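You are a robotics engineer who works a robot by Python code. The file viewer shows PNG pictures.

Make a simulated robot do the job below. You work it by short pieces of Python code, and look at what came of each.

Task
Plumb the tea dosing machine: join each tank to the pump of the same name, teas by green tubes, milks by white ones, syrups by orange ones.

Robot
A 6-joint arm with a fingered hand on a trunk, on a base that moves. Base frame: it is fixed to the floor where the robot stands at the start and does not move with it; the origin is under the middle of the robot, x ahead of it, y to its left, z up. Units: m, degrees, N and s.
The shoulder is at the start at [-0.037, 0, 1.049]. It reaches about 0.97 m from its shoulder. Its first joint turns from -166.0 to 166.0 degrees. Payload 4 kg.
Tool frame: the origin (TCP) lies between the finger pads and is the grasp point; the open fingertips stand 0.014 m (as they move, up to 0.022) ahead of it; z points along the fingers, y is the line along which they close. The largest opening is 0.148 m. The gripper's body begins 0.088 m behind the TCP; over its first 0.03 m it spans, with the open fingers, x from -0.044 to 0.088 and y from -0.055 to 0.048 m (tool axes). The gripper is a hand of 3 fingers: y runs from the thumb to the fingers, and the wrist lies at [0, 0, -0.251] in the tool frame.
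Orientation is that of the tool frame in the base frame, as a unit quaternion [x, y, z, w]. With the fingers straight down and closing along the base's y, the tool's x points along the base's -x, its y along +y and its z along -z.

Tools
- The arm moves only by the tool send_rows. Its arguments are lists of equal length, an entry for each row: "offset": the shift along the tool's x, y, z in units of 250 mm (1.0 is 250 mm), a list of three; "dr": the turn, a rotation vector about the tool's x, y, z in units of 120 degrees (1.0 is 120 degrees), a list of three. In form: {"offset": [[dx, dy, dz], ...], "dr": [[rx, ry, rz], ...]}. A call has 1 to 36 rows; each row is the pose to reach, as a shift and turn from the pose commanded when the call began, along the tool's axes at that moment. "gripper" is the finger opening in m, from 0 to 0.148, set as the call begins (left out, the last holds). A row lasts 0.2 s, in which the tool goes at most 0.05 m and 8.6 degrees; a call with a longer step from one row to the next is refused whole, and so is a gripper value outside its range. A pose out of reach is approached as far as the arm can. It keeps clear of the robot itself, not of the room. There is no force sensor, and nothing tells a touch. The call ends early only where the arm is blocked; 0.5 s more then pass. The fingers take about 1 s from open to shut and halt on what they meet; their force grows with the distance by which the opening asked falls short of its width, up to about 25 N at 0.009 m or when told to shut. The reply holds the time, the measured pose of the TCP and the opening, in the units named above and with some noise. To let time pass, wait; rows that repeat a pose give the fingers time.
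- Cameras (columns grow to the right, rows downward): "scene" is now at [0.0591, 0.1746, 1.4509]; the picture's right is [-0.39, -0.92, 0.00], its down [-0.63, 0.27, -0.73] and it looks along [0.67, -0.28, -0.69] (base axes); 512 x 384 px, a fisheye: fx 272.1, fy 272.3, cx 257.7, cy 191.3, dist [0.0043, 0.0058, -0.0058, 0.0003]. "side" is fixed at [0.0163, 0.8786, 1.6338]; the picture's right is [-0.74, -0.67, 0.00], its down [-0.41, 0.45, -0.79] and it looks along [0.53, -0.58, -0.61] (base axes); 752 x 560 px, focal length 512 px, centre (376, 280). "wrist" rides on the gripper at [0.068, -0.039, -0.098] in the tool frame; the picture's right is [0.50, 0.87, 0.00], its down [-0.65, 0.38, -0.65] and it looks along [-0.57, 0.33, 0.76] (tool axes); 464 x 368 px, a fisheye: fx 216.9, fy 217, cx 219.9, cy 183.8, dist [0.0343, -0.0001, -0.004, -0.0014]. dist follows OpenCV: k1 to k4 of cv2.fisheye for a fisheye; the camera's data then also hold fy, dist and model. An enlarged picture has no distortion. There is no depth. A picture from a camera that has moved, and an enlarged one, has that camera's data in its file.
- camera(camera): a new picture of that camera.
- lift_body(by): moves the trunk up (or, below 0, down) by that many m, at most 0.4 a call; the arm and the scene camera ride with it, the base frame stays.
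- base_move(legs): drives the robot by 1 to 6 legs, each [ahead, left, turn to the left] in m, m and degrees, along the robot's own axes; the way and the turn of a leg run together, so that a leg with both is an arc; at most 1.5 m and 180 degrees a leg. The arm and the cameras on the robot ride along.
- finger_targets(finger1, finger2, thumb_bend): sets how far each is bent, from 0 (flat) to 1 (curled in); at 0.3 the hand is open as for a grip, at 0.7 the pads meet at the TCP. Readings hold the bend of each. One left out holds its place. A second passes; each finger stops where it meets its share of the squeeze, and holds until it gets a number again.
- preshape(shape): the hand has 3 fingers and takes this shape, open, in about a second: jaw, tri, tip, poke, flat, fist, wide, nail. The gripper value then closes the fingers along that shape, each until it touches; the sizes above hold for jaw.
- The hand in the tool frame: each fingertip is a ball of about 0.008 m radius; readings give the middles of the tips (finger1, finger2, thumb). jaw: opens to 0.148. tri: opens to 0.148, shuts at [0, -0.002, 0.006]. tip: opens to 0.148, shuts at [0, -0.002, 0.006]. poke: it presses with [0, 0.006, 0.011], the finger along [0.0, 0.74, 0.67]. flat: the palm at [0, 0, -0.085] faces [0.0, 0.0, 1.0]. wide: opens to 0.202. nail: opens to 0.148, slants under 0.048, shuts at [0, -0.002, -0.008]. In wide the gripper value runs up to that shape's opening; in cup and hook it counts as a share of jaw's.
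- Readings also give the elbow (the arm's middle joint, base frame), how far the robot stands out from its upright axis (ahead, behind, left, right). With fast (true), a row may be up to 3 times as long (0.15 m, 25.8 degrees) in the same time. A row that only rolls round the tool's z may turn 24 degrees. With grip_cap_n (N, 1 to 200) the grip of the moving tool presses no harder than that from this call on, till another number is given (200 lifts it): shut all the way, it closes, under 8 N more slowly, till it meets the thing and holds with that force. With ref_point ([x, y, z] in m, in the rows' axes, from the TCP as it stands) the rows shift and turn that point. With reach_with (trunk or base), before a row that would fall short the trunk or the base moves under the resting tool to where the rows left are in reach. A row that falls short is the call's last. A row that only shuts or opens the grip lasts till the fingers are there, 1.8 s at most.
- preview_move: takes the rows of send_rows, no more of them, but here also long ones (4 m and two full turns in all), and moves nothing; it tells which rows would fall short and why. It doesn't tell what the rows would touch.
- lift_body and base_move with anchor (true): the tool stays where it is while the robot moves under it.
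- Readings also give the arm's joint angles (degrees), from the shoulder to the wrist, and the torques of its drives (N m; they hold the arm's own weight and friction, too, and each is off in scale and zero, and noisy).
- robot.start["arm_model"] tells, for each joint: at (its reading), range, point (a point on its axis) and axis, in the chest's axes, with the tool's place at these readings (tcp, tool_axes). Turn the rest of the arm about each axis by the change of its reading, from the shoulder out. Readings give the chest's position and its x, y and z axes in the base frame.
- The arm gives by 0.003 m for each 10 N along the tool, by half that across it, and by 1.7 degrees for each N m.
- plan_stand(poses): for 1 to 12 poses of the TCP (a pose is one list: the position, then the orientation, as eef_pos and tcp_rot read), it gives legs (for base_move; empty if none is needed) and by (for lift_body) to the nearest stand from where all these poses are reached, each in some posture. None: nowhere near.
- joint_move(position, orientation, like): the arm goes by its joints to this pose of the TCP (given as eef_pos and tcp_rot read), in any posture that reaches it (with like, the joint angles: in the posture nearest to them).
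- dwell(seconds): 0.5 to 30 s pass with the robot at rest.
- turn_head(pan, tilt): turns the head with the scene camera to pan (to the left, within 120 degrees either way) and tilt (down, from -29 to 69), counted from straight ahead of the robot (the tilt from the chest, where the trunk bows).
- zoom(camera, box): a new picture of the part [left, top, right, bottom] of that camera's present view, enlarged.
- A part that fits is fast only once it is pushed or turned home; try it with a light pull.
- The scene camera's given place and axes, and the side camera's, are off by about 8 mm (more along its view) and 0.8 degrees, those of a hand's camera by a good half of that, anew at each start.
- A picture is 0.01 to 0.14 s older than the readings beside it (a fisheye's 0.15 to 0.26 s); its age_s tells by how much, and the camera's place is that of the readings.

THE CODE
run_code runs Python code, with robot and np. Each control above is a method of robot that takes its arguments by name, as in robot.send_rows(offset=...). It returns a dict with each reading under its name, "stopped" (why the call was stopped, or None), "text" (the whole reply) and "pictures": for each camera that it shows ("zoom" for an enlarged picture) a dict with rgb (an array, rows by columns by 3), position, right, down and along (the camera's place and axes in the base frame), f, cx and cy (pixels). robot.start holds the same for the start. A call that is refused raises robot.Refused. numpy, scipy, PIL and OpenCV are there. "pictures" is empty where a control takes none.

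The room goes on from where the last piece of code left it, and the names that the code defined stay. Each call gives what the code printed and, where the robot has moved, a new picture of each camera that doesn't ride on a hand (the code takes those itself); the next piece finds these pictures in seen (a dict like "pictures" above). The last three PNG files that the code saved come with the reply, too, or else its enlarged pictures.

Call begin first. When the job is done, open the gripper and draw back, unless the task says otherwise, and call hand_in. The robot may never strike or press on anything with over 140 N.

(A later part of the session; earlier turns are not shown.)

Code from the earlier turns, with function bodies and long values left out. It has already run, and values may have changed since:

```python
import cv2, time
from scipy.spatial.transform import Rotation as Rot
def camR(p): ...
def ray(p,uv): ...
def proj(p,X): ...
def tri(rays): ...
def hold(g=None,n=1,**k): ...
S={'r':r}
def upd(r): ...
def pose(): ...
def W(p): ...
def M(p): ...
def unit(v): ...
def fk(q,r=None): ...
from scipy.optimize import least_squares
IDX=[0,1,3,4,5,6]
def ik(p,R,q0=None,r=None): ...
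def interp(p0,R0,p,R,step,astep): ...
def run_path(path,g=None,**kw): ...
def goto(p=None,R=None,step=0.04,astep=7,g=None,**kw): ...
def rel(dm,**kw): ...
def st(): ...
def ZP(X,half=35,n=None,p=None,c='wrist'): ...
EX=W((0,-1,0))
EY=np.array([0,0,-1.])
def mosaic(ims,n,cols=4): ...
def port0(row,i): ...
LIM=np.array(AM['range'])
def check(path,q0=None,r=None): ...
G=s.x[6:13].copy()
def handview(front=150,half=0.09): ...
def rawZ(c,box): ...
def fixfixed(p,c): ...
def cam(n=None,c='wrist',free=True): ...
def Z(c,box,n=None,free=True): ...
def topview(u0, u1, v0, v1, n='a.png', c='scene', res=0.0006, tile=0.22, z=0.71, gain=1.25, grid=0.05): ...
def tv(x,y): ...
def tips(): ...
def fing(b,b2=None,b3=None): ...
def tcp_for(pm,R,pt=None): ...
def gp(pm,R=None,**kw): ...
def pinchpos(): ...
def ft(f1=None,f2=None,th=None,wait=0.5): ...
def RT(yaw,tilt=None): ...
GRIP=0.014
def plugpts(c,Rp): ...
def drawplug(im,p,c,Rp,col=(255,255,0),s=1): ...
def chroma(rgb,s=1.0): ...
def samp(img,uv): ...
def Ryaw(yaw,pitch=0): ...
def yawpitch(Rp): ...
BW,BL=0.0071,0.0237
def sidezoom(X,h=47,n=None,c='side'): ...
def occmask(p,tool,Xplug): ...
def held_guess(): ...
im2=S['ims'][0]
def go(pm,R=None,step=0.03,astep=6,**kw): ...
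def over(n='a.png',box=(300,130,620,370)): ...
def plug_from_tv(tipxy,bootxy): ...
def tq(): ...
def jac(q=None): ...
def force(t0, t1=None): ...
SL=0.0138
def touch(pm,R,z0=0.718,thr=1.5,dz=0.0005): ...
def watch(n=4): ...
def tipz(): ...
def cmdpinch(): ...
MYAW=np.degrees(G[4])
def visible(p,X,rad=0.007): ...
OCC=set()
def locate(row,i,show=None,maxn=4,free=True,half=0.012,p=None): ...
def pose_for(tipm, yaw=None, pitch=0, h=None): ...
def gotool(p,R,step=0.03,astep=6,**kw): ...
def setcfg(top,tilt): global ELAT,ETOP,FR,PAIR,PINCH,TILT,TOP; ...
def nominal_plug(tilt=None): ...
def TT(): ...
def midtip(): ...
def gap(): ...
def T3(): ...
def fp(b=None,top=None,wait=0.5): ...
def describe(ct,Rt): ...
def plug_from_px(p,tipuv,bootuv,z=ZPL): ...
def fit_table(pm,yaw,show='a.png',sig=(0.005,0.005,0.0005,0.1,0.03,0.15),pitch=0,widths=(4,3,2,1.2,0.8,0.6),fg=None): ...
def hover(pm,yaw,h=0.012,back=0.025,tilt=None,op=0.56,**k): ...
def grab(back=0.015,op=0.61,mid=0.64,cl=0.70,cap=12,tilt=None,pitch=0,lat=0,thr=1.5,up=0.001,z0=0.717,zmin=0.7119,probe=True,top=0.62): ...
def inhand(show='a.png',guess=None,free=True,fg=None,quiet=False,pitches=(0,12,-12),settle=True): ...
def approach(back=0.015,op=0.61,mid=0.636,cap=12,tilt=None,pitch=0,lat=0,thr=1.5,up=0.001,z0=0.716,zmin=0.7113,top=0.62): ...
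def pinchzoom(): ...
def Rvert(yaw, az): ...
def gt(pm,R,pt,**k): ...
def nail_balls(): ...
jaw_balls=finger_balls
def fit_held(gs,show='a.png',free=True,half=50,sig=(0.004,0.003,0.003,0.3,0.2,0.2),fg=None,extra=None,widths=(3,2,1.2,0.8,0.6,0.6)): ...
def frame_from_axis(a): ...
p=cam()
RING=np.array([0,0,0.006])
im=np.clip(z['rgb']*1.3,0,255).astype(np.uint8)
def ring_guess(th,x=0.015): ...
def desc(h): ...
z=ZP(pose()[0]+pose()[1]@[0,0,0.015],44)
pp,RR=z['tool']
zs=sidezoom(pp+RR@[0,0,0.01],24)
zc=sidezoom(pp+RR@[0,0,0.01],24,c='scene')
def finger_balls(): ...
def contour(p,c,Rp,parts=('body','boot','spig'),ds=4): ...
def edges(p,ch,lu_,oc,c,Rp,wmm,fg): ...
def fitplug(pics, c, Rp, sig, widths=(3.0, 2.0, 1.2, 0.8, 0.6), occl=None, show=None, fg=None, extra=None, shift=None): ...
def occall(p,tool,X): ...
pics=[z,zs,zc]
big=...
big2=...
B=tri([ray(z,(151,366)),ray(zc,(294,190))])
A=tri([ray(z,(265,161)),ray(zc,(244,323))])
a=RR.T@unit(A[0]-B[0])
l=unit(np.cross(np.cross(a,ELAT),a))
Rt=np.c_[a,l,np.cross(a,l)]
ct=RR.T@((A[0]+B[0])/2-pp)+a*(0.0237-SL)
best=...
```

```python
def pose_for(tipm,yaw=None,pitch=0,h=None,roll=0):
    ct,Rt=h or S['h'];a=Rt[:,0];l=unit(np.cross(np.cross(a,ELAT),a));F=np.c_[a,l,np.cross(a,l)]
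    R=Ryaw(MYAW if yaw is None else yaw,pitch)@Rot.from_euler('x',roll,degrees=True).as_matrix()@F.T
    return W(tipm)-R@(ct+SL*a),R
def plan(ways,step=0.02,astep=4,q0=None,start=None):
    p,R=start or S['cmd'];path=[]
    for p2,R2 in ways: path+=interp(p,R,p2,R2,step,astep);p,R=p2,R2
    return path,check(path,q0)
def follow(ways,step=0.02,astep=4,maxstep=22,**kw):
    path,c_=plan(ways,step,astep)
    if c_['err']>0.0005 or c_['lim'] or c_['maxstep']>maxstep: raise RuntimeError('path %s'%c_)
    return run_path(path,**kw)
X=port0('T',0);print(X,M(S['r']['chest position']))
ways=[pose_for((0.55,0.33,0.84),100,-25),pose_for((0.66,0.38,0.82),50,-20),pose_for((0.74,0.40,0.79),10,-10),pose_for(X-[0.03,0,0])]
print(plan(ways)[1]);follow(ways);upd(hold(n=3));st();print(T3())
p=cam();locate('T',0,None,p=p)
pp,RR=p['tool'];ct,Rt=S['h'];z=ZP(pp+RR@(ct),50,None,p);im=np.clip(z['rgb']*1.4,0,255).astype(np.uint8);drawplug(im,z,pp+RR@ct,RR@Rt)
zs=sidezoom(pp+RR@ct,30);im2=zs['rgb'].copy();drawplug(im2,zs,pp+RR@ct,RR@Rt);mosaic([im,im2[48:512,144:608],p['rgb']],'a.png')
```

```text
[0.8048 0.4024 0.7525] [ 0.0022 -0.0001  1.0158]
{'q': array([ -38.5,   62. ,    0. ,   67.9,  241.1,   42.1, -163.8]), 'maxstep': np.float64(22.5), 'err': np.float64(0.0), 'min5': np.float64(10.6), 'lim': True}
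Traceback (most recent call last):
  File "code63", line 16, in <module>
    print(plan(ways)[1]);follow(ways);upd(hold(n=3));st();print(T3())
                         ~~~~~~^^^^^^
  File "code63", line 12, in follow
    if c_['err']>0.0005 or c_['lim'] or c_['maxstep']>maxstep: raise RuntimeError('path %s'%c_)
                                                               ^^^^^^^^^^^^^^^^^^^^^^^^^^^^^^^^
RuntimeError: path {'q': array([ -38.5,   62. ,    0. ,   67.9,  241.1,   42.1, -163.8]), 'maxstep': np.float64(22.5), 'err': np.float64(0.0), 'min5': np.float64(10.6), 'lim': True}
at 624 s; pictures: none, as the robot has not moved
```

```python
def wrap(a): return (np.array(a)+180)%360-180
def ik_all(p,R,r=None):
    sols=[];c=M(p-(r or S['r'])['chest position']);j1=-np.degrees(np.arctan2(c[1],c[0]))
    for j4,j5 in[(0,40),(0,-40),(90,40),(-90,40)]:
        for j7 in(-90,90):
            q,e=ik(p,R,[j1,35,0,80,j4,j5,j7],r)
            if e>1e-5 or not 8<wrap(q[3])<150: continue
            q=wrap(q)
            for qq in(q,wrap(q+[0,0,0,0,180,-2*q[5],180])):
                qq,e=ik(p,R,qq,r)
                if e<1e-5 and np.all(qq[IDX]>LIM[IDX,0]+3) and np.all(qq[IDX]<LIM[IDX,1]-3) and not any(np.abs(qq-s_).max()<1 for s_ in sols): sols.append(qq)
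            return sols
    return sols
def jpath(ways,branch=None,dq=3.0,dx=0.02,q0=None,start=None):
    # ways: tool poses; joints are interpolated; branch: wanted sign of joint 5 at each way (None = nearest)
    p0,R0=start or S['cmd'];q=ik(p0,R0,q0)[0];path=[];Q=[q]
    for k,(p,R) in enumerate(ways):
        b=branch[k] if isinstance(branch,(list,tuple)) else branch
        sols=[s_ for s_ in ik_all(p,R) if not b or np.sign(s_[5])==b]
        if not sols: raise RuntimeError('no IK for way %d at %s: %s'%(k,M(p),ik_all(p,R)))
        q1=min(sols,key=lambda s_:np.abs(s_-q).sum())
        ang=max(np.degrees(Rot.from_matrix(fk(q+(q1-q)*t)[1].T@fk(q+(q1-q)*(t+0.1))[1]).magnitude())*10 for t in np.arange(0,1,0.1))
        n=int(np.ceil(max(ang/(dq*1.6),np.abs(q1-q).max()/(dq*2),np.linalg.norm(p-fk(q)[0])*1.3/dx,1)))
        for t in np.arange(1,n+1)/n: path.append(fk(q+(q1-q)*t))
        q=q1;Q.append(q)
    return path,np.array(Q)
def jfollow(ways,branch=None,dq=3.0,dx=0.02,zmin=None,umax=None,**kw):
    path,Q=jpath(ways,branch,dq,dx);P=np.array([M(p+R@[0,0,0.035]) for p,R in path])
    if (zmin and P[:,2].min()<zmin) or (umax and P[:,0].max()>umax): raise RuntimeError('path leaves the room: %s %s'%(P.min(0),P.max(0)))
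    r=run_path(path,**kw);d=np.abs(np.array(S['r']['joint angles'])-Q[-1]).max()
    if d>15: print('POSTURE differs',S['r']['joint angles'],Q[-1].round(1))
    return r
ways=[pose_for((0.55,0.33,0.85),100,-25),pose_for((0.66,0.38,0.83),40,-25),pose_for((0.73,0.40,0.80),10,-8),pose_for(X-[0.03,0,0])]
for w_ in ways: print([s_.round(0) for s_ in ik_all(*w_)])
path,Q=jpath(ways,[1,1,-1,-1]);print(Q.round(0),len(path));print(np.array([M(p+R@[0.005,0.004,0.035]) for p,R in path])[::4].round(3))
```

```text
[array([-15.,  33.,   0.,  86.,  46.,  58., -55.]), array([ -15.,   33.,    0.,   86., -134.,  -58.,  125.])]
[array([-28.,  32.,   0.,  94.,  48.,   7.,  -1.])]
[array([ -37.,   47.,    0.,   86., -125.,   30., -163.]), array([-37.,  47.,   0.,  86.,  55., -30.,  17.])]
[array([-38.,  62.,   0.,  68.,  61., -42.,  16.]), array([ -38.,   62.,    0.,   68., -119.,   42., -164.])]
[[-18.  38.   0.  77.  25.  84. -82.]
 [-15.  33.   0.  86.  46.  58. -55.]
 [-28.  32.   0.  94.  48.   7.  -1.]
 [-37.  47.   0.  86.  55. -30.  17.]
 [-38.  62.   0.  68.  61. -42.  16.]] 37
[[0.457 0.281 0.841]
 [0.49  0.308 0.842]
 [0.529 0.326 0.846]
 [0.569 0.342 0.838]
 [0.606 0.362 0.824]
 [0.639 0.374 0.822]
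 [0.673 0.385 0.824]
 [0.714 0.397 0.807]
 [0.742 0.402 0.791]
 [0.775 0.402 0.752]]
at 624 s; pictures: none, as the robot has not moved
```

```python
jfollow(ways[:3],[1,1,-1]);st();jfollow(ways[3:],-1,dx=0.012);upd(hold(n=3));st();print(T3())
def lookheld(n='a.png',free=True,extra=()):
    p=cam(free=free);pp,RR=p['tool'];ct,Rt=S['h'];uv=proj(p,pp+RR@(ct-0.004*Rt[:,0]));z=Z('wrist',[uv[0]-58,uv[1]-46,uv[0]+58,uv[1]+46],free=free);im=np.clip(z['rgb']*1.5,0,255).astype(np.uint8);drawplug(im,z,pp+RR@ct,RR@Rt)
    zs=sidezoom(pp+RR@ct,28);im2=np.clip(zs['rgb']*1.3,0,255).astype(np.uint8);S['z']=z;S['zs']=zs;S['p']=p
    mosaic([im,im2[48:512,144:608]]+list(extra),n)
lookheld(extra=[cam()['rgb']]);locate('T',0,None,p=S['p'])
```

```text
t 632.0 M [0.6976 0.3942 0.8115] q [-37.3, 46.8, 0.0, 85.6, 54.7, -30.6, 17.8] w 0.012 err [ 0.22  0.17 -1.34] [ 0.26 -0.05 -0.07]
t 635.1 M [0.7398 0.4032 0.7586] q [-38.6, 62.2, 0.0, 68.1, 60.7, -42.4, 16.6] w 0.012 err [-0.41  0.81 -2.04] [ 0.09 -0.14  0.09]
[[-6.7, -11.2, 5.3], [-6.1, 10.7, 5.2], [6.8, 0.1, 2.5]]
sockets ['T0'] off [0.5 0.3 0.6] res 0.0
at 635 s; pictures: scene, side, a.png
```

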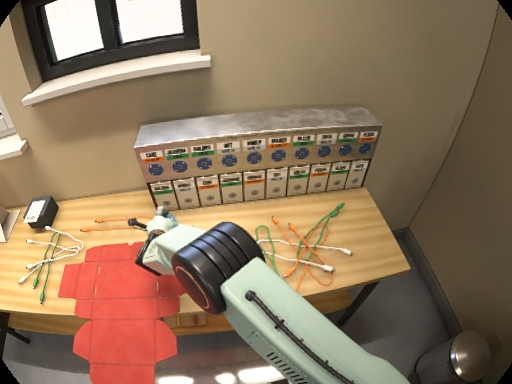

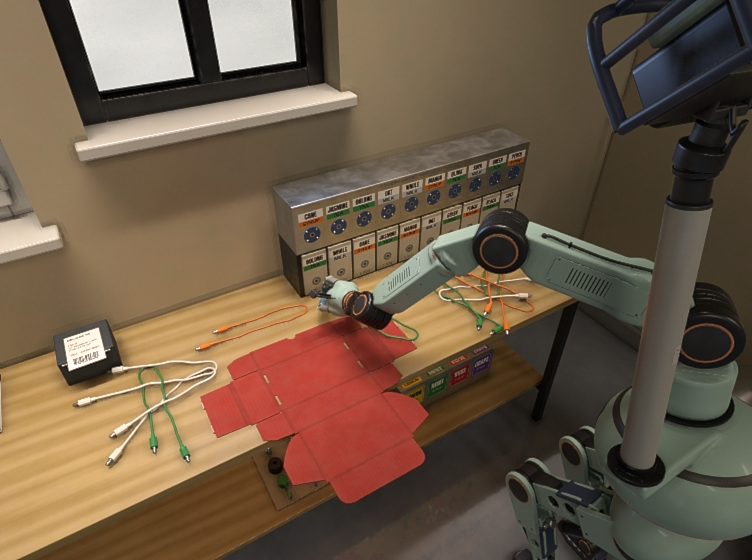

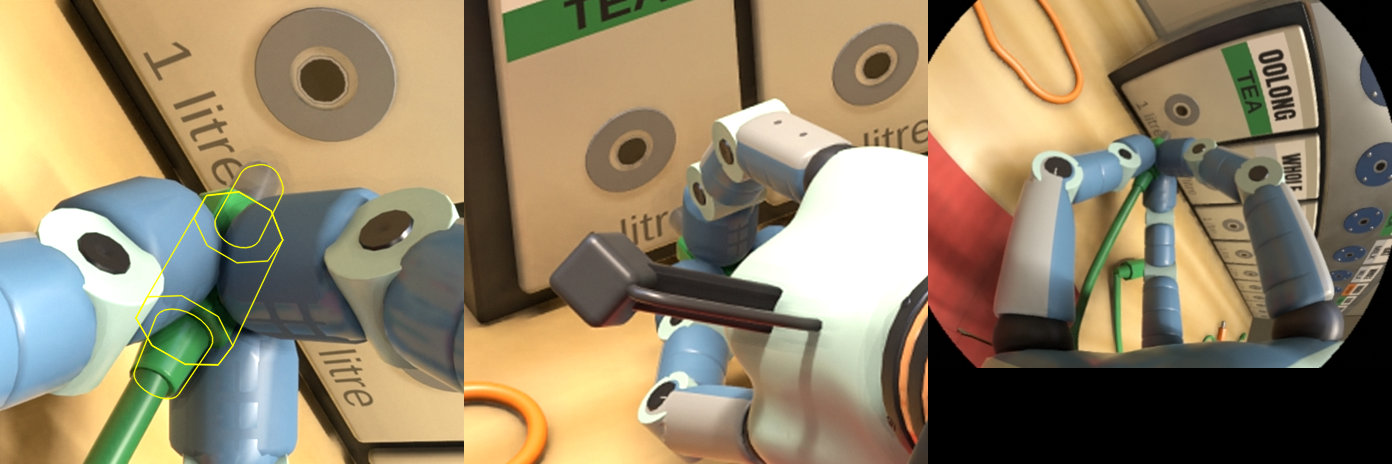

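```python
def refit(sig=(0.001,0.001,0.001,0.15,0.05,0.05),free=True,widths=(1.5,1.0,0.8,0.6),show=None):
    p=cam(free=free);pp,RR=p['tool'];ct,Rt=S['h'];uv=proj(p,pp+RR@(ct-0.006*Rt[:,0]));z=Z('wrist',[uv[0]-50,uv[1]-40,uv[0]+50,uv[1]+40],free=free);pp,RR=z['tool']
    m=occall(z,(pp,RR),pp+RR@(ct-0.016*Rt[:,0]))
    c,Rp,info=fitplug([z],pp+RR@ct,RR@Rt,sig,occl=[m],widths=widths,show=show);S['h']=(RR.T@(c-pp),RR.T@Rp);S['z']=z;S['p']=p;S['info']=info
    print('refit',desc(S['h']),info);return S['h']
def tipoff(p=None):
    # tip minus socket, machine axes, from the tool-frame measurements
    pp,RR=(p or S['p'])['tool'];ct,Rt=S['h'];return M(RR@(ct+SL*Rt[:,0]-S['sock_t']))
def align(d,dv=0,dz=0,rot=True,**k):
    pp,RR=S['p']['tool'];Xs=M(pp+RR@S['sock_t']);ct,Rt=S['h'];tip=ct+SL*Rt[:,0]
    p2,R2=pose_for(Xs+[-d,dv,dz])
    if not rot: R2=RR;p2=W(Xs+[-d,dv,dz])-RR@tip
    pc,Rc=S['cmd'];Rn=R2@RR.T@Rc;tipc=pc+Rc@tip+(p2+R2@tip)-(pp+RR@tip)
    return goto(tipc-Rn@tip,Rn,**{**dict(step=0.006,astep=2),**k})
def sockview(z):
    pp,RR=z['tool'];im=np.clip(z['rgb']*1.5,0,255).astype(np.uint8);ct,Rt=S['h'];drawplug(im,z,pp+RR@ct,RR@Rt,(255,255,0));an=np.linspace(0,6.283,40)[:,None]
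    for r_ in(0.0045,0.0143):
        cv2.polylines(im,[np.round(proj(z,pp+RR@S['sock_t']+r_*(np.cos(an)*EX+np.sin(an)*EY))*16).astype(np.int32)],True,(255,0,0),1,cv2.LINE_AA,4)
    return im
refit();ims=S['ims'];locate('T',0,None,p=S['p']);print(tipoff()*1000)
align(0.012);upd(hold(n=3));refit();locate('T',0,None,p=S['p']);print(tipoff()*1000);ims.append(sockview(S['z']))
mosaic(ims,'a.png')
```

```text
refit eff tilt 65.0 side -1.3 tip [ 5.7  3.5 35.2] fingers [[-18.7, -11.9, 0.5], [-19.0, 10.1, 1.1], [-15.7, -0.4, 13.9]] {'x': [0.2, 0.4, -0.7, -1.4, -0.7, 0.5], 'inl': 47, 'n': 64, 'mad': 0.106}
sockets ['T0'] off [0.5 0.3 0.6] res 0.0
[-30.5591   0.8281  -1.9687]
refit eff tilt 58.3 side 2.9 tip [ 8.5  1.6 34.3] fingers [[-19.3, -12.5, 2.6], [-18.3, 8.2, 4.3], [-15.4, -2.9, 13.7]] {'x': [0.0, 0.8, -1.7, 9.7, -5.7, 5.4], 'inl': 70, 'n': 97, 'mad': 0.096}
sockets ['T0'] off [0.4 0.1 0.6] res 0.0
[-12.7028   3.4825   2.4345]
at 637 s; pictures: scene, side, a.png
```

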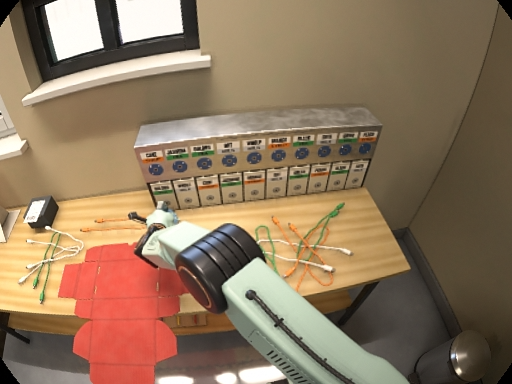

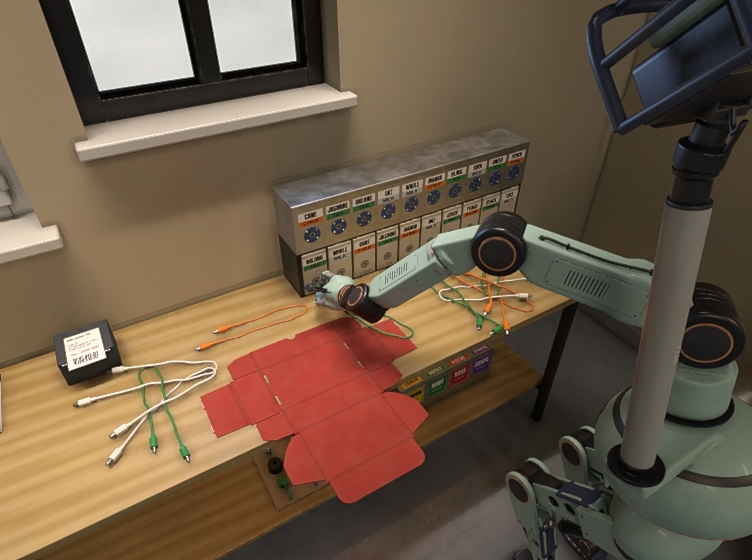

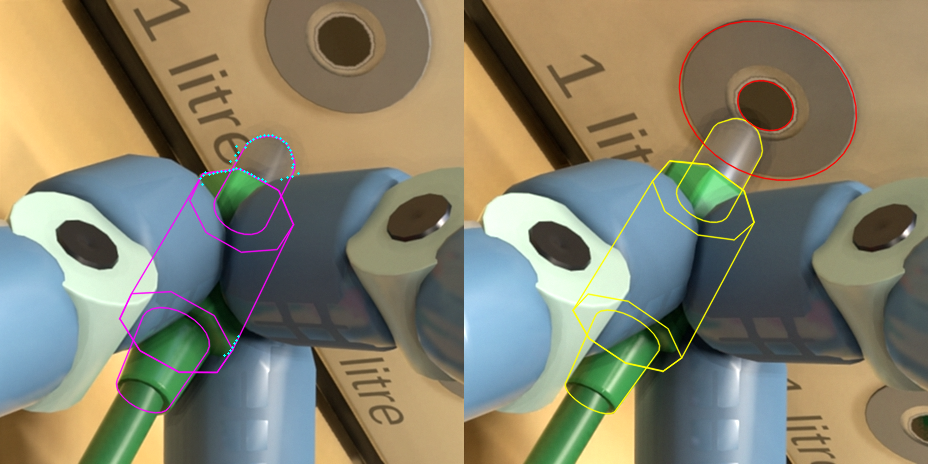

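```python
print(S['r']['width'],T3());upd(robot.dwell(seconds=1));refit();ims=S['ims'];print(S['r']['width'],T3());locate('T',0,None,p=S['p'])
align(0.006);upd(hold(n=3));refit();locate('T',0,None,p=S['p']);print(tipoff()*1000,T3());ims.append(sockview(S['z']))
zs=sidezoom(W(port0('T',0)-[0.02,0,0]),24);ims.append(zs['rgb'][48:512,144:608])
mosaic(ims,'a.png')
```

```text
0.0116 [[-6.7, -11.2, 5.3], [-5.2, 9.5, 4.4], [4.5, -1.4, 2.4]]
refit eff tilt 57.6 side 3.4 tip [ 8.7  1.5 34.3] fingers [[-19.5, -12.3, 2.9], [-18.2, 8.3, 4.6], [-15.4, -2.7, 13.9]] {'x': [0.1, -0.2, -0.2, 4.0, -0.6, 0.7], 'inl': 71, 'n': 83, 'mad': 0.036}
0.0116 [[-6.7, -11.2, 5.3], [-5.2, 9.5, 4.4], [4.5, -1.4, 2.4]]
sockets ['T0'] off [0.4 0.1 0.6] res 0.0
refit eff tilt 56.7 side 3.7 tip [ 9.   1.7 34.3] fingers [[-18.9, -11.2, 4.6], [-18.3, 8.5, 4.8], [-15.3, -2.6, 14.1]] {'x': [0.2, -0.2, -0.0, 2.0, -0.7, 0.6], 'inl': 69, 'n': 85, 'mad': 0.053}
sockets [] off [0. 0. 0.] res None
[-4.3454  0.0784  0.297 ] [[-5.0, -10.3, 5.1], [-5.2, 9.5, 4.4], [4.5, -1.4, 2.4]]
at 640 s; pictures: scene, side, a.png
```

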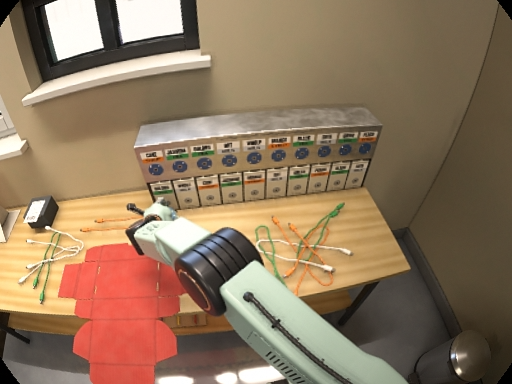

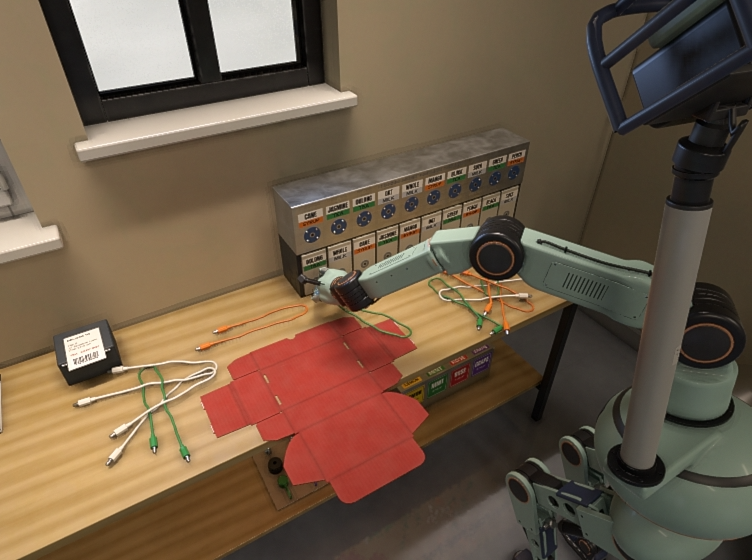

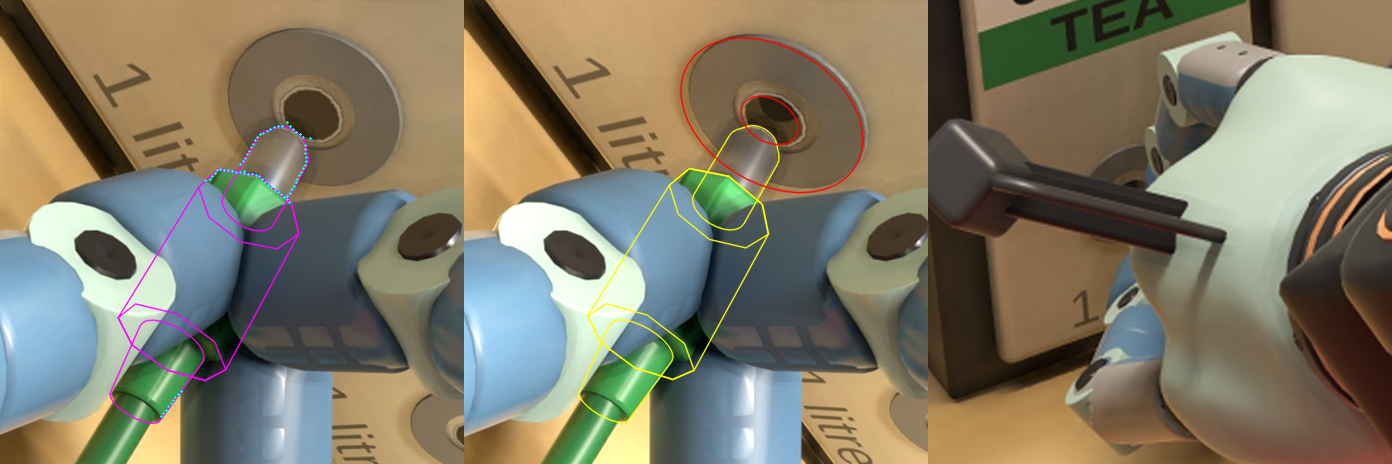

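```python
UAX=np.array([np.cos(G[4]),np.sin(G[4]),0])
def wz(half=44,free=False):
    p=cam(free=free);pp,RR=p['tool'];ct,Rt=S['h'];uv=proj(p,pp+RR@(ct-0.004*Rt[:,0]));z=Z('wrist',[uv[0]-half*1.26,uv[1]-half,uv[0]+half*1.26,uv[1]+half],free=free);S['p']=p;return z
t0=tq();u0=M(pose()[0])[0];ims=[];tot=0
for d in [0.003,0.002,0.002,0.003,0.003,0.003,0.002,0.002]:
    rel(UAX*d,step=0.0015);upd(hold(n=1));tot+=d;F=force(t0);print(round(tot*1000),round((M(pose()[0])[0]-u0)*1000,1),F.round(1),gap())
    ims.append(wz()['rgb'])
    if F[0]<-8: break
mosaic([cv2.resize(np.clip(i*1.4,0,255).astype(np.uint8),(348,348),interpolation=cv2.INTER_AREA) for i in ims],'a.png',4)
```

```text
3 2.4 [ 0.9  0.3 -0.4] 19.8
5 3.4 [ 0.7  0.3 -0.2] 19.8
7 5.4 [-1.1 -0.3 -0.6] 19.8
10 7.9 [-3.7 -0.5 -0.2] 20.3
13 7.5 [-6.6 -0.7  0.5] 20.3
16 11.1 [-11.3  -1.7   1.1] 20.3
at 647 s; pictures: scene, side, a.png
```

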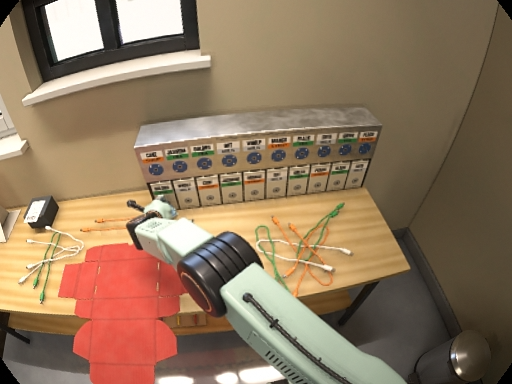

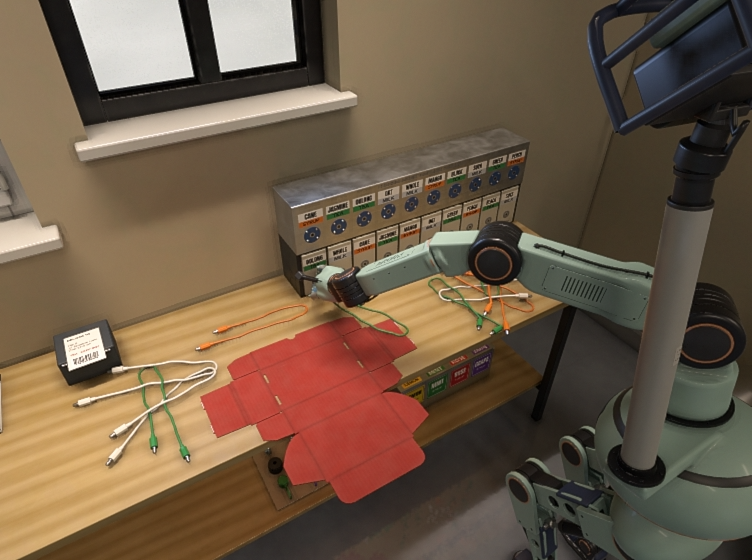

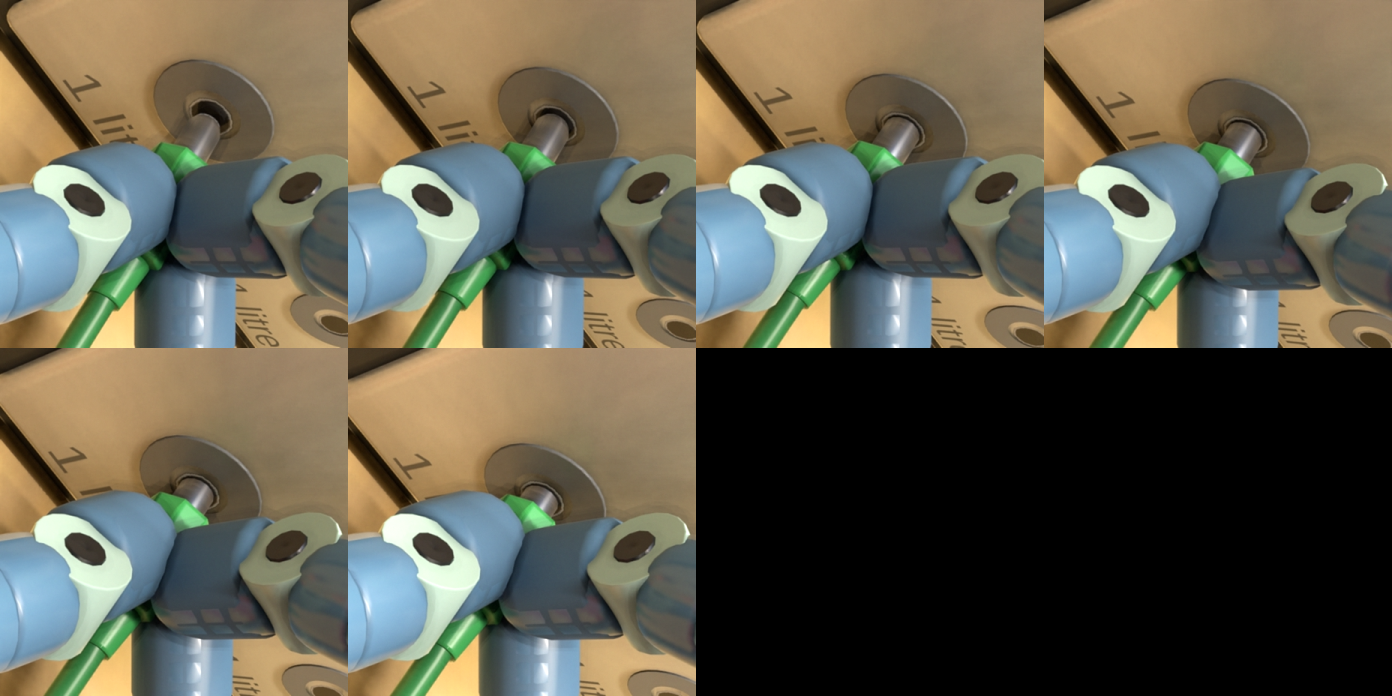

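```python
ims=[]
for d in [0.002,0.002,0.002,0.002,0.002,0.002,0.002,0.002]:
    rel(UAX*d,step=0.002);upd(hold(n=1));tot+=d;F=force(t0);print(round(tot*1000),round((M(pose()[0])[0]-u0)*1000,1),F.round(1),gap(),T3())
    ims.append(wz()['rgb'])
    if F[0]<-23: break
mosaic([cv2.resize(np.clip(i*1.4,0,255).astype(np.uint8),(348,348),interpolation=cv2.INTER_AREA) for i in ims],'a.png',4)
```

```text
18 12.1 [-12.4  -1.3   1.4] 20.3 [[-6.8, -10.8, 4.8], [-5.2, 9.5, 4.4], [1.7, -0.2, -0.4]]
20 14.8 [-13.4  -1.7   2.2] 20.3 [[-6.8, -10.8, 4.8], [-5.2, 9.5, 4.4], [1.7, -0.2, -0.4]]
22 16.9 [-13.9  -1.8   2.8] 18.4 [[-6.8, -10.8, 4.8], [-4.8, 7.5, 4.7], [1.7, -0.2, -0.4]]
24 16.5 [-14.6  -2.5   3.3] 18.4 [[-6.8, -10.8, 4.8], [-4.8, 7.5, 4.7], [1.7, -0.2, -0.4]]
26 20.8 [-13.   -1.9   3.3] 19.4 [[-6.3, -11.8, 5.1], [-4.8, 7.5, 4.7], [1.7, -0.2, -0.4]]
28 22.2 [-13.1  -2.6   3.7] 19.4 [[-6.3, -11.8, 5.1], [-4.8, 7.5, 4.7], [1.7, -0.2, -0.4]]
30 25.5 [-14.1  -3.    4.7] 20.6 [[-6.3, -11.8, 5.1], [-5.0, 8.7, 4.4], [1.7, -0.2, -0.4]]
32 25.5 [-12.4  -0.3   4.9] 17.9 [[-1.4, -9.4, 2.7], [-4.3, 8.3, 4.2], [1.7, -0.2, -0.4]]
at 654 s; pictures: scene, side, a.png
```

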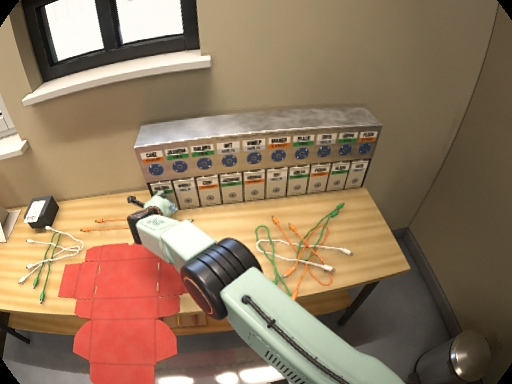

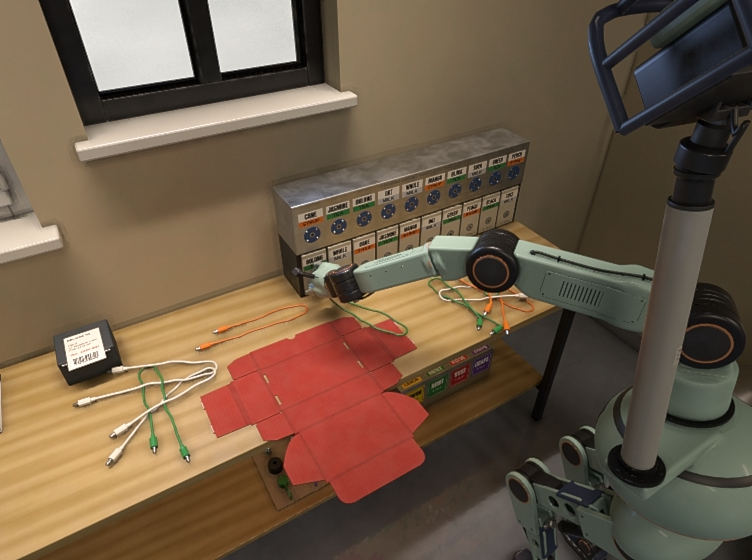

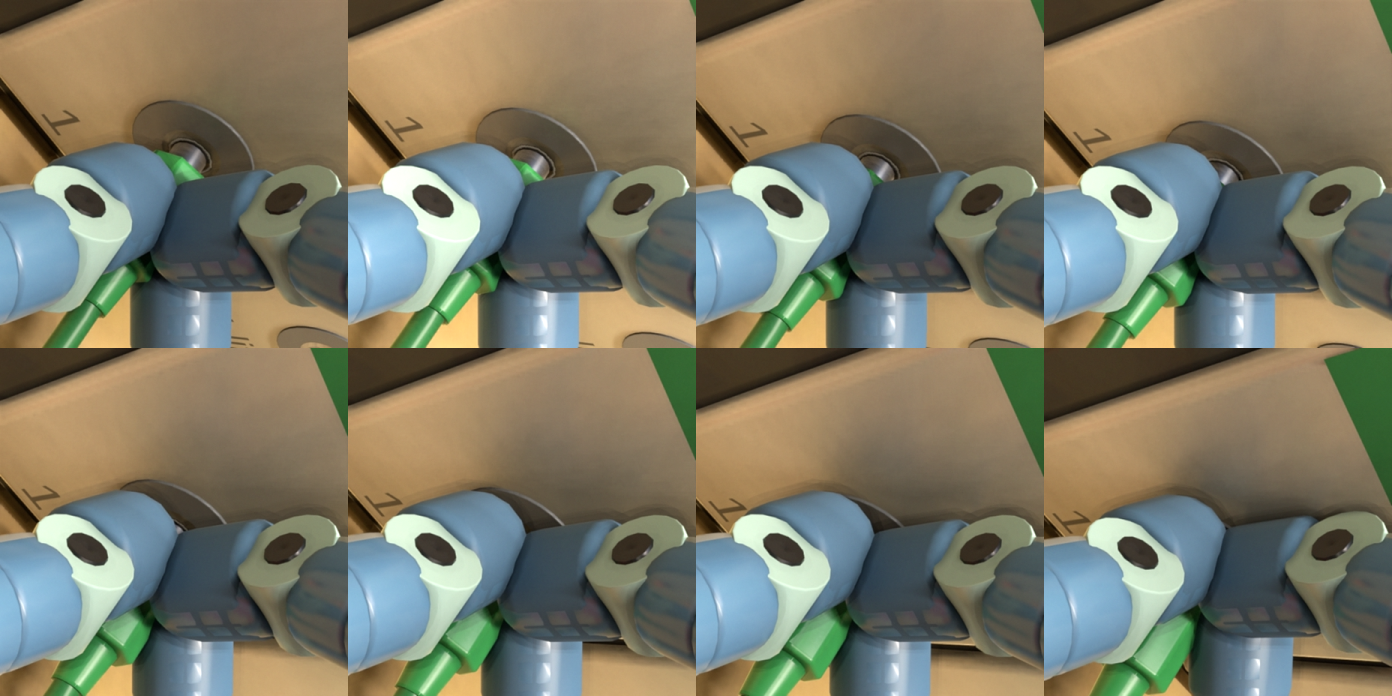

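```python
rel(-UAX*0.006,step=0.003);upd(hold(n=1));print(force(t0).round(1))
upd(hold(0.034,n=4));print(force(t0).round(1));rel(-UAX*0.018+[0,0,0.0],step=0.005);upd(hold(n=3))
X=port0('T',0)+S['off']*0
def seated(row,i,show='a.png',depth=0.006,free=True,side=True):
    X=W(port0(row,i));Rp=Ryaw(MYAW);p=cam();z=ZP(X-0.02*Rp[:,0],42,None,p);best=None;m=occall(z,z['tool'],X-0.015*Rp[:,0])
    def ex(c,Rq):
        a=Rq[:,0];t=((X-c)@Rp[:,0])/(a@Rp[:,0]);e=Rp.T@(c+t*a-X);return e[1:]/0.0008
    for d in(depth,0.001):
        for rl in(0,22):
            o=fitplug([z],X-d*Rp[:,0],Rp@Rot.from_euler('x',rl,degrees=True).as_matrix(),(0.005,0.002,0.002,0.3,0.1,0.1),occl=[m],extra=ex)
            if best is None or o[2]['inl']>best[0][2]['inl']: best=(o,S['ims'])
    (c,Rq,info),ims=best;print('body front to face %.1f mm'%((X-c)@Rp[:,0]*1000),'v,z',(M(c-X)[1:]*1000).round(1),np.round(yawpitch(Rq),1),info);S['tp']=(c,Rq)
    if side: zs=sidezoom(X-0.02*Rp[:,0],24);ims=ims+[zs['rgb'][48:512,144:608]]
    S['ims']=ims
    if show: mosaic(ims,show)
    return c,Rq
seated('T',0);
```

```text
[-3.4  1.9  3.7]
[-18.5  -0.9  -4.9]
body front to face 3.9 mm v,z [-0.9 -0.1] [1.7 4.4] {'x': [2.1, -1.4, -1.1, 25.3, -3.9, 2.9], 'inl': 133, 'n': 189, 'mad': 0.058}
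at 660 s; pictures: scene, side, a.png
```

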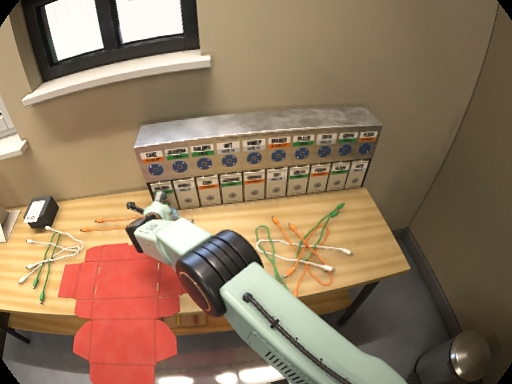

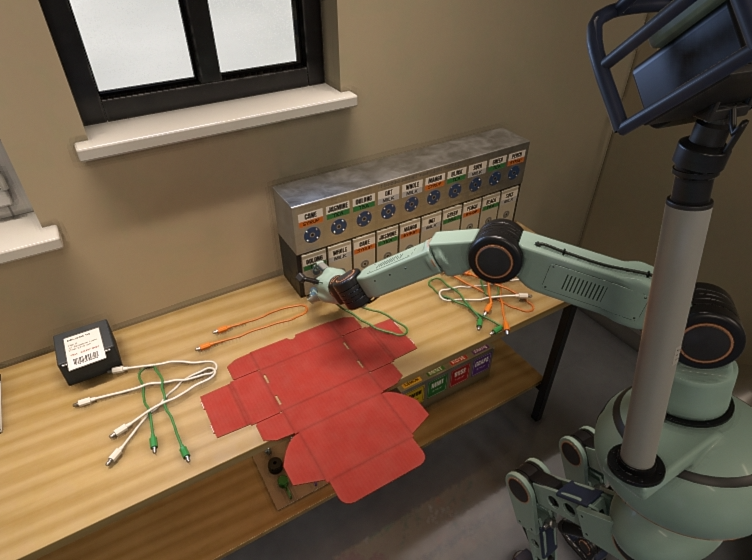

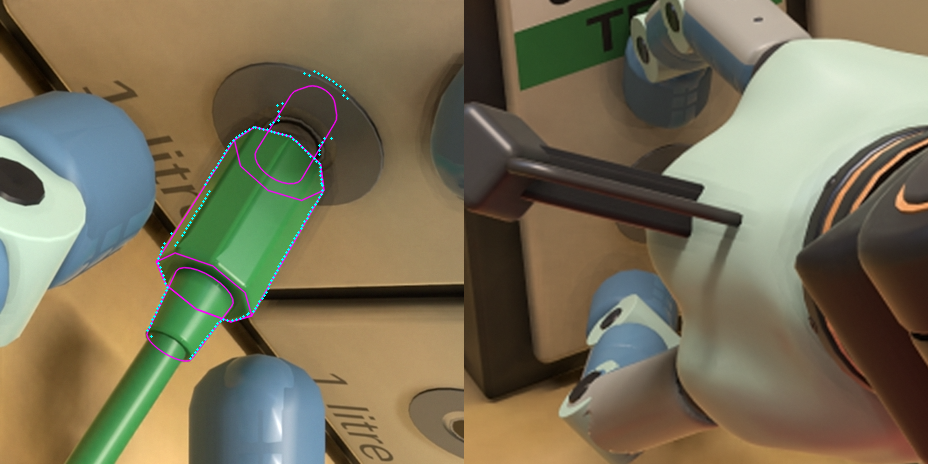

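```python
def push_home(row,i,th=78,fmax=24,w=0.006,cap=8,maxd=0.022,pics=True):
    c,Rq=S['tp'];a=Rq[:,0];R=RT(MYAW,th);Xr=c-(BL+0.0095)*a
    upd(hold(0.024,n=2,grip_cap_n=cap));gotool(Xr-W(UAX)*0.008-R@RING,R,step=0.006,astep=3);gotool(Xr-R@RING,R,step=0.004);upd(hold(w,n=3));upd(hold(n=1))
    t0=tq();u0=M(pose()[0])[0];ims=[wz()['rgb']];tot=0;log=[]
    while tot<maxd:
        rel(UAX*0.002,step=0.002);upd(hold(n=1));tot+=0.002;F=force(t0);log.append((round(tot*1000),round(float(M(pose()[0])[0]-u0)*1000,1),round(float(F[0]),1),gap()))
        if F[0]<-fmax: break
    print(log,F.round(1));ims.append(wz()['rgb'])
    rel(-UAX*max(0,tot-log[-1][1]/1000-0.001),step=0.004);upd(hold(0.024,n=3));rel(-UAX*0.014,step=0.005);upd(hold(0.034,n=3));return ims
ims=push_home('T',0)
seated('T',0,None,depth=0.003);mosaic(ims+S['ims'],'a.png')
```

```text
[(2, 0.4, -4.3, 15.2), (4, 1.0, -8.1, 15.2), (6, 0.0, -11.0, 15.2), (8, 2.6, -14.4, 15.2), (10, 5.6, -11.4, 15.2), (12, 5.9, -14.5, 15.2), (14, 6.6, -18.6, 14.5), (16, 7.7, -21.2, 14.5), (18, 7.8, -25.3, 14.5)] [-25.3  -3.7   6.2]
body front to face 1.6 mm v,z [-0.2  1.6] [-2.4 -0.2] {'x': [1.5, 0.9, 1.4, 1.8, -0.7, -2.0], 'inl': 107, 'n': 116, 'mad': 0.09}
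at 677 s; pictures: scene, side, a.png
```

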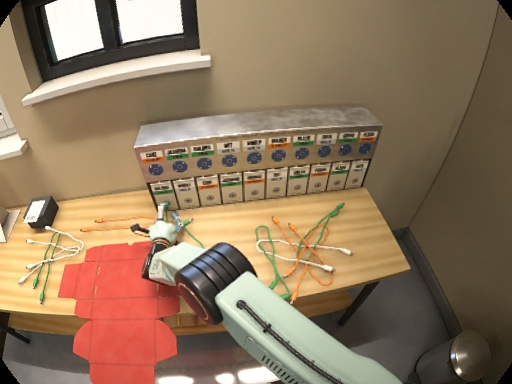

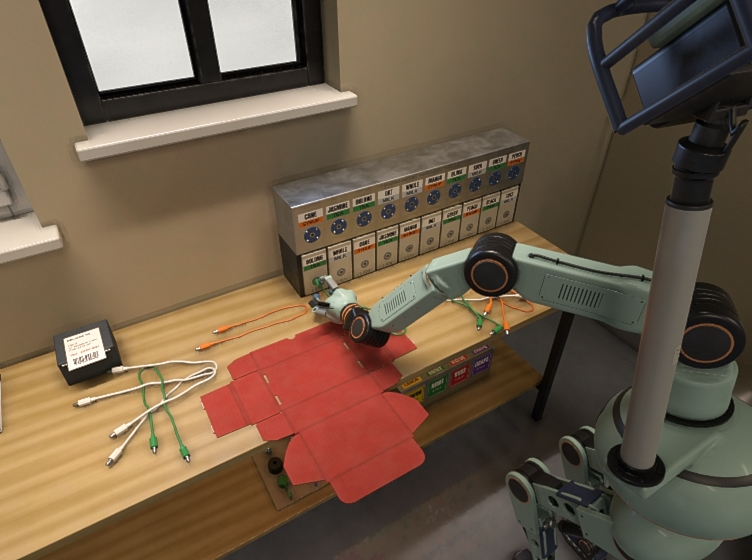

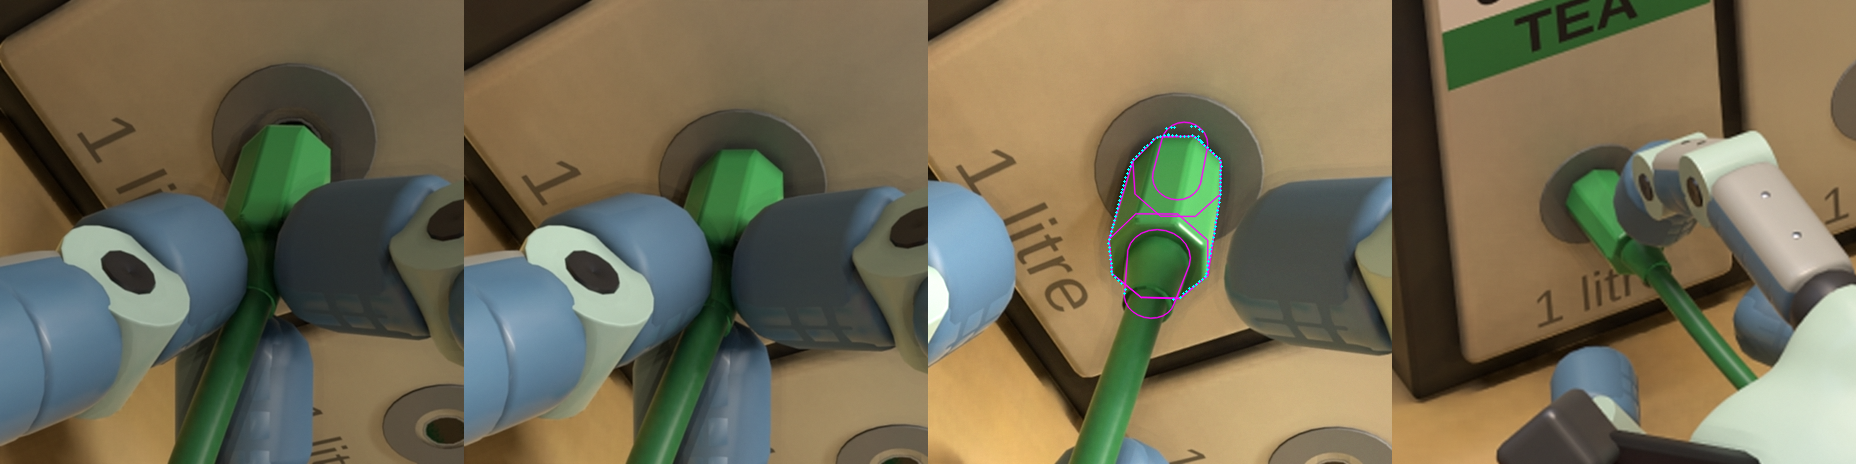

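```python
X=port0('T',0);R=RT(MYAW,76)
gotool(W(X-UAX*0.035)-R@RING,R,step=0.006,astep=3);gotool(W(X-UAX*0.016)-R@RING,R,step=0.005);upd(hold(0.0,n=1,grip_cap_n=12));upd(hold(n=3));t0=tq();u0=M(pose()[0])[0];print(T3())
for k in range(4):
    rel(-UAX*0.001);upd(hold(n=1));F=force(t0);print(round((M(pose()[0])[0]-u0)*1000,1),F.round(1))
    if F[0]>4: break
rel(UAX*0.001*(k+1));upd(hold(0.026,n=3));rel(-UAX*0.035,step=0.008);upd(hold(0.05,n=2))
R2=RT(MYAW,35);jfollow([(W(X+[-0.075,0,0.03])-RT(MYAW,60)@RING,RT(MYAW,60)),(W(X+[-0.05,0,0.035])-R2@RING,R2)],-1);upd(hold(n=3));st()
seated('T',0,depth=0.001);
```

```text
[[-6.3, -12.1, 5.8], [-5.0, 9.6, 6.1], [12.9, 1.8, 6.1]]
-0.2 [ 1.7 -0.   0.6]
-0.5 [4.5 1.8 0.7]
t 691.2 M [0.7519 0.4043 0.791 ] q [-35.5, 63.0, 0.0, 40.0, 142.2, -43.3, -64.1] w 0.0506 err [ 0.54  1.86 -1.45] [ 0.18 -0.21  0.04]
body front to face -0.3 mm v,z [-0.6  0.7] [0.4 0.4] {'x': [1.3, -0.5, 0.9, 1.0, -0.1, 0.8], 'inl': 122, 'n': 155, 'mad': 0.041}
at 691 s; pictures: scene, side, a.png
```

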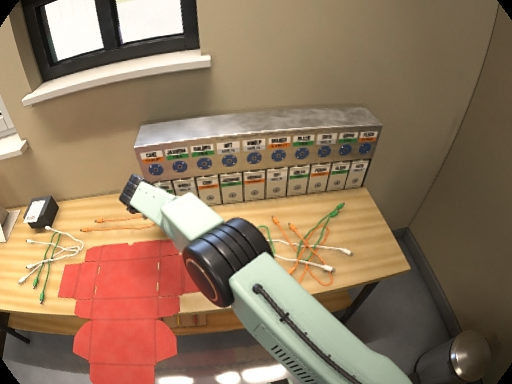

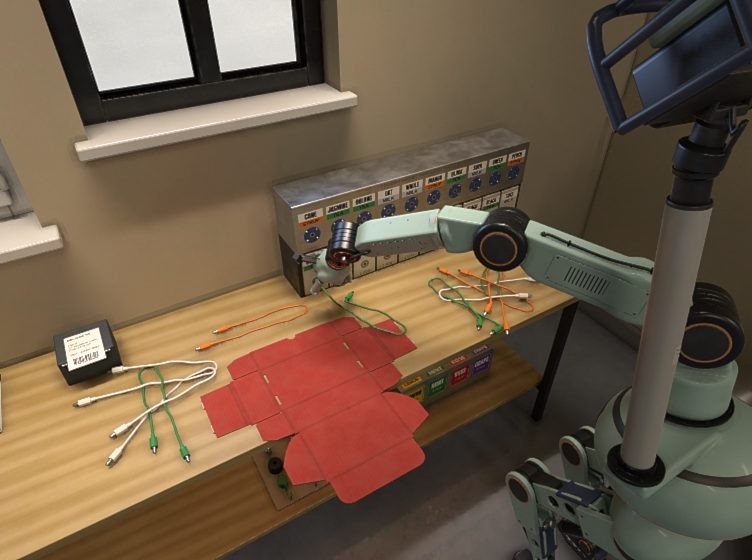

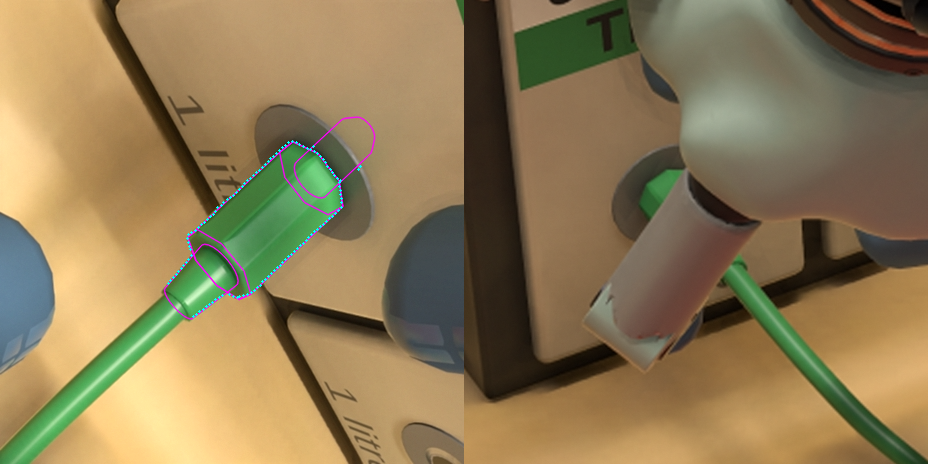

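```python
OCC.add(('T',0))
def P_(pm,R,pt=None): return (W(pm)-R@(RING if pt is None else pt),R)
def park(branch=1):
    jfollow([P_((0.45,-0.30,1.05),RT(0,5))],branch,dq=4,dx=0.04);upd(hold(n=2))
jfollow([P_((0.70,0.38,0.90),RT(0,45))],-1);jfollow([P_((0.62,0.2,0.98),RT(0,60))],-1,dq=4,dx=0.03);jfollow([P_((0.52,0.0,1.0),RT(0,20))],1,dq=4,dx=0.03);park();st()
topview(0.36,0.83,-0.36,0.56,res=0.0008);
```

```text
t 701.9 M [ 0.4527 -0.2991  1.0531] q [41.9, 9.7, 0.0, 86.4, 11.3, 72.1, 15.4] w 0.0506 err [ 3.18  0.86 -2.88] [0.02 0.02 0.27]
at 702 s; pictures: scene, side, a.png
```

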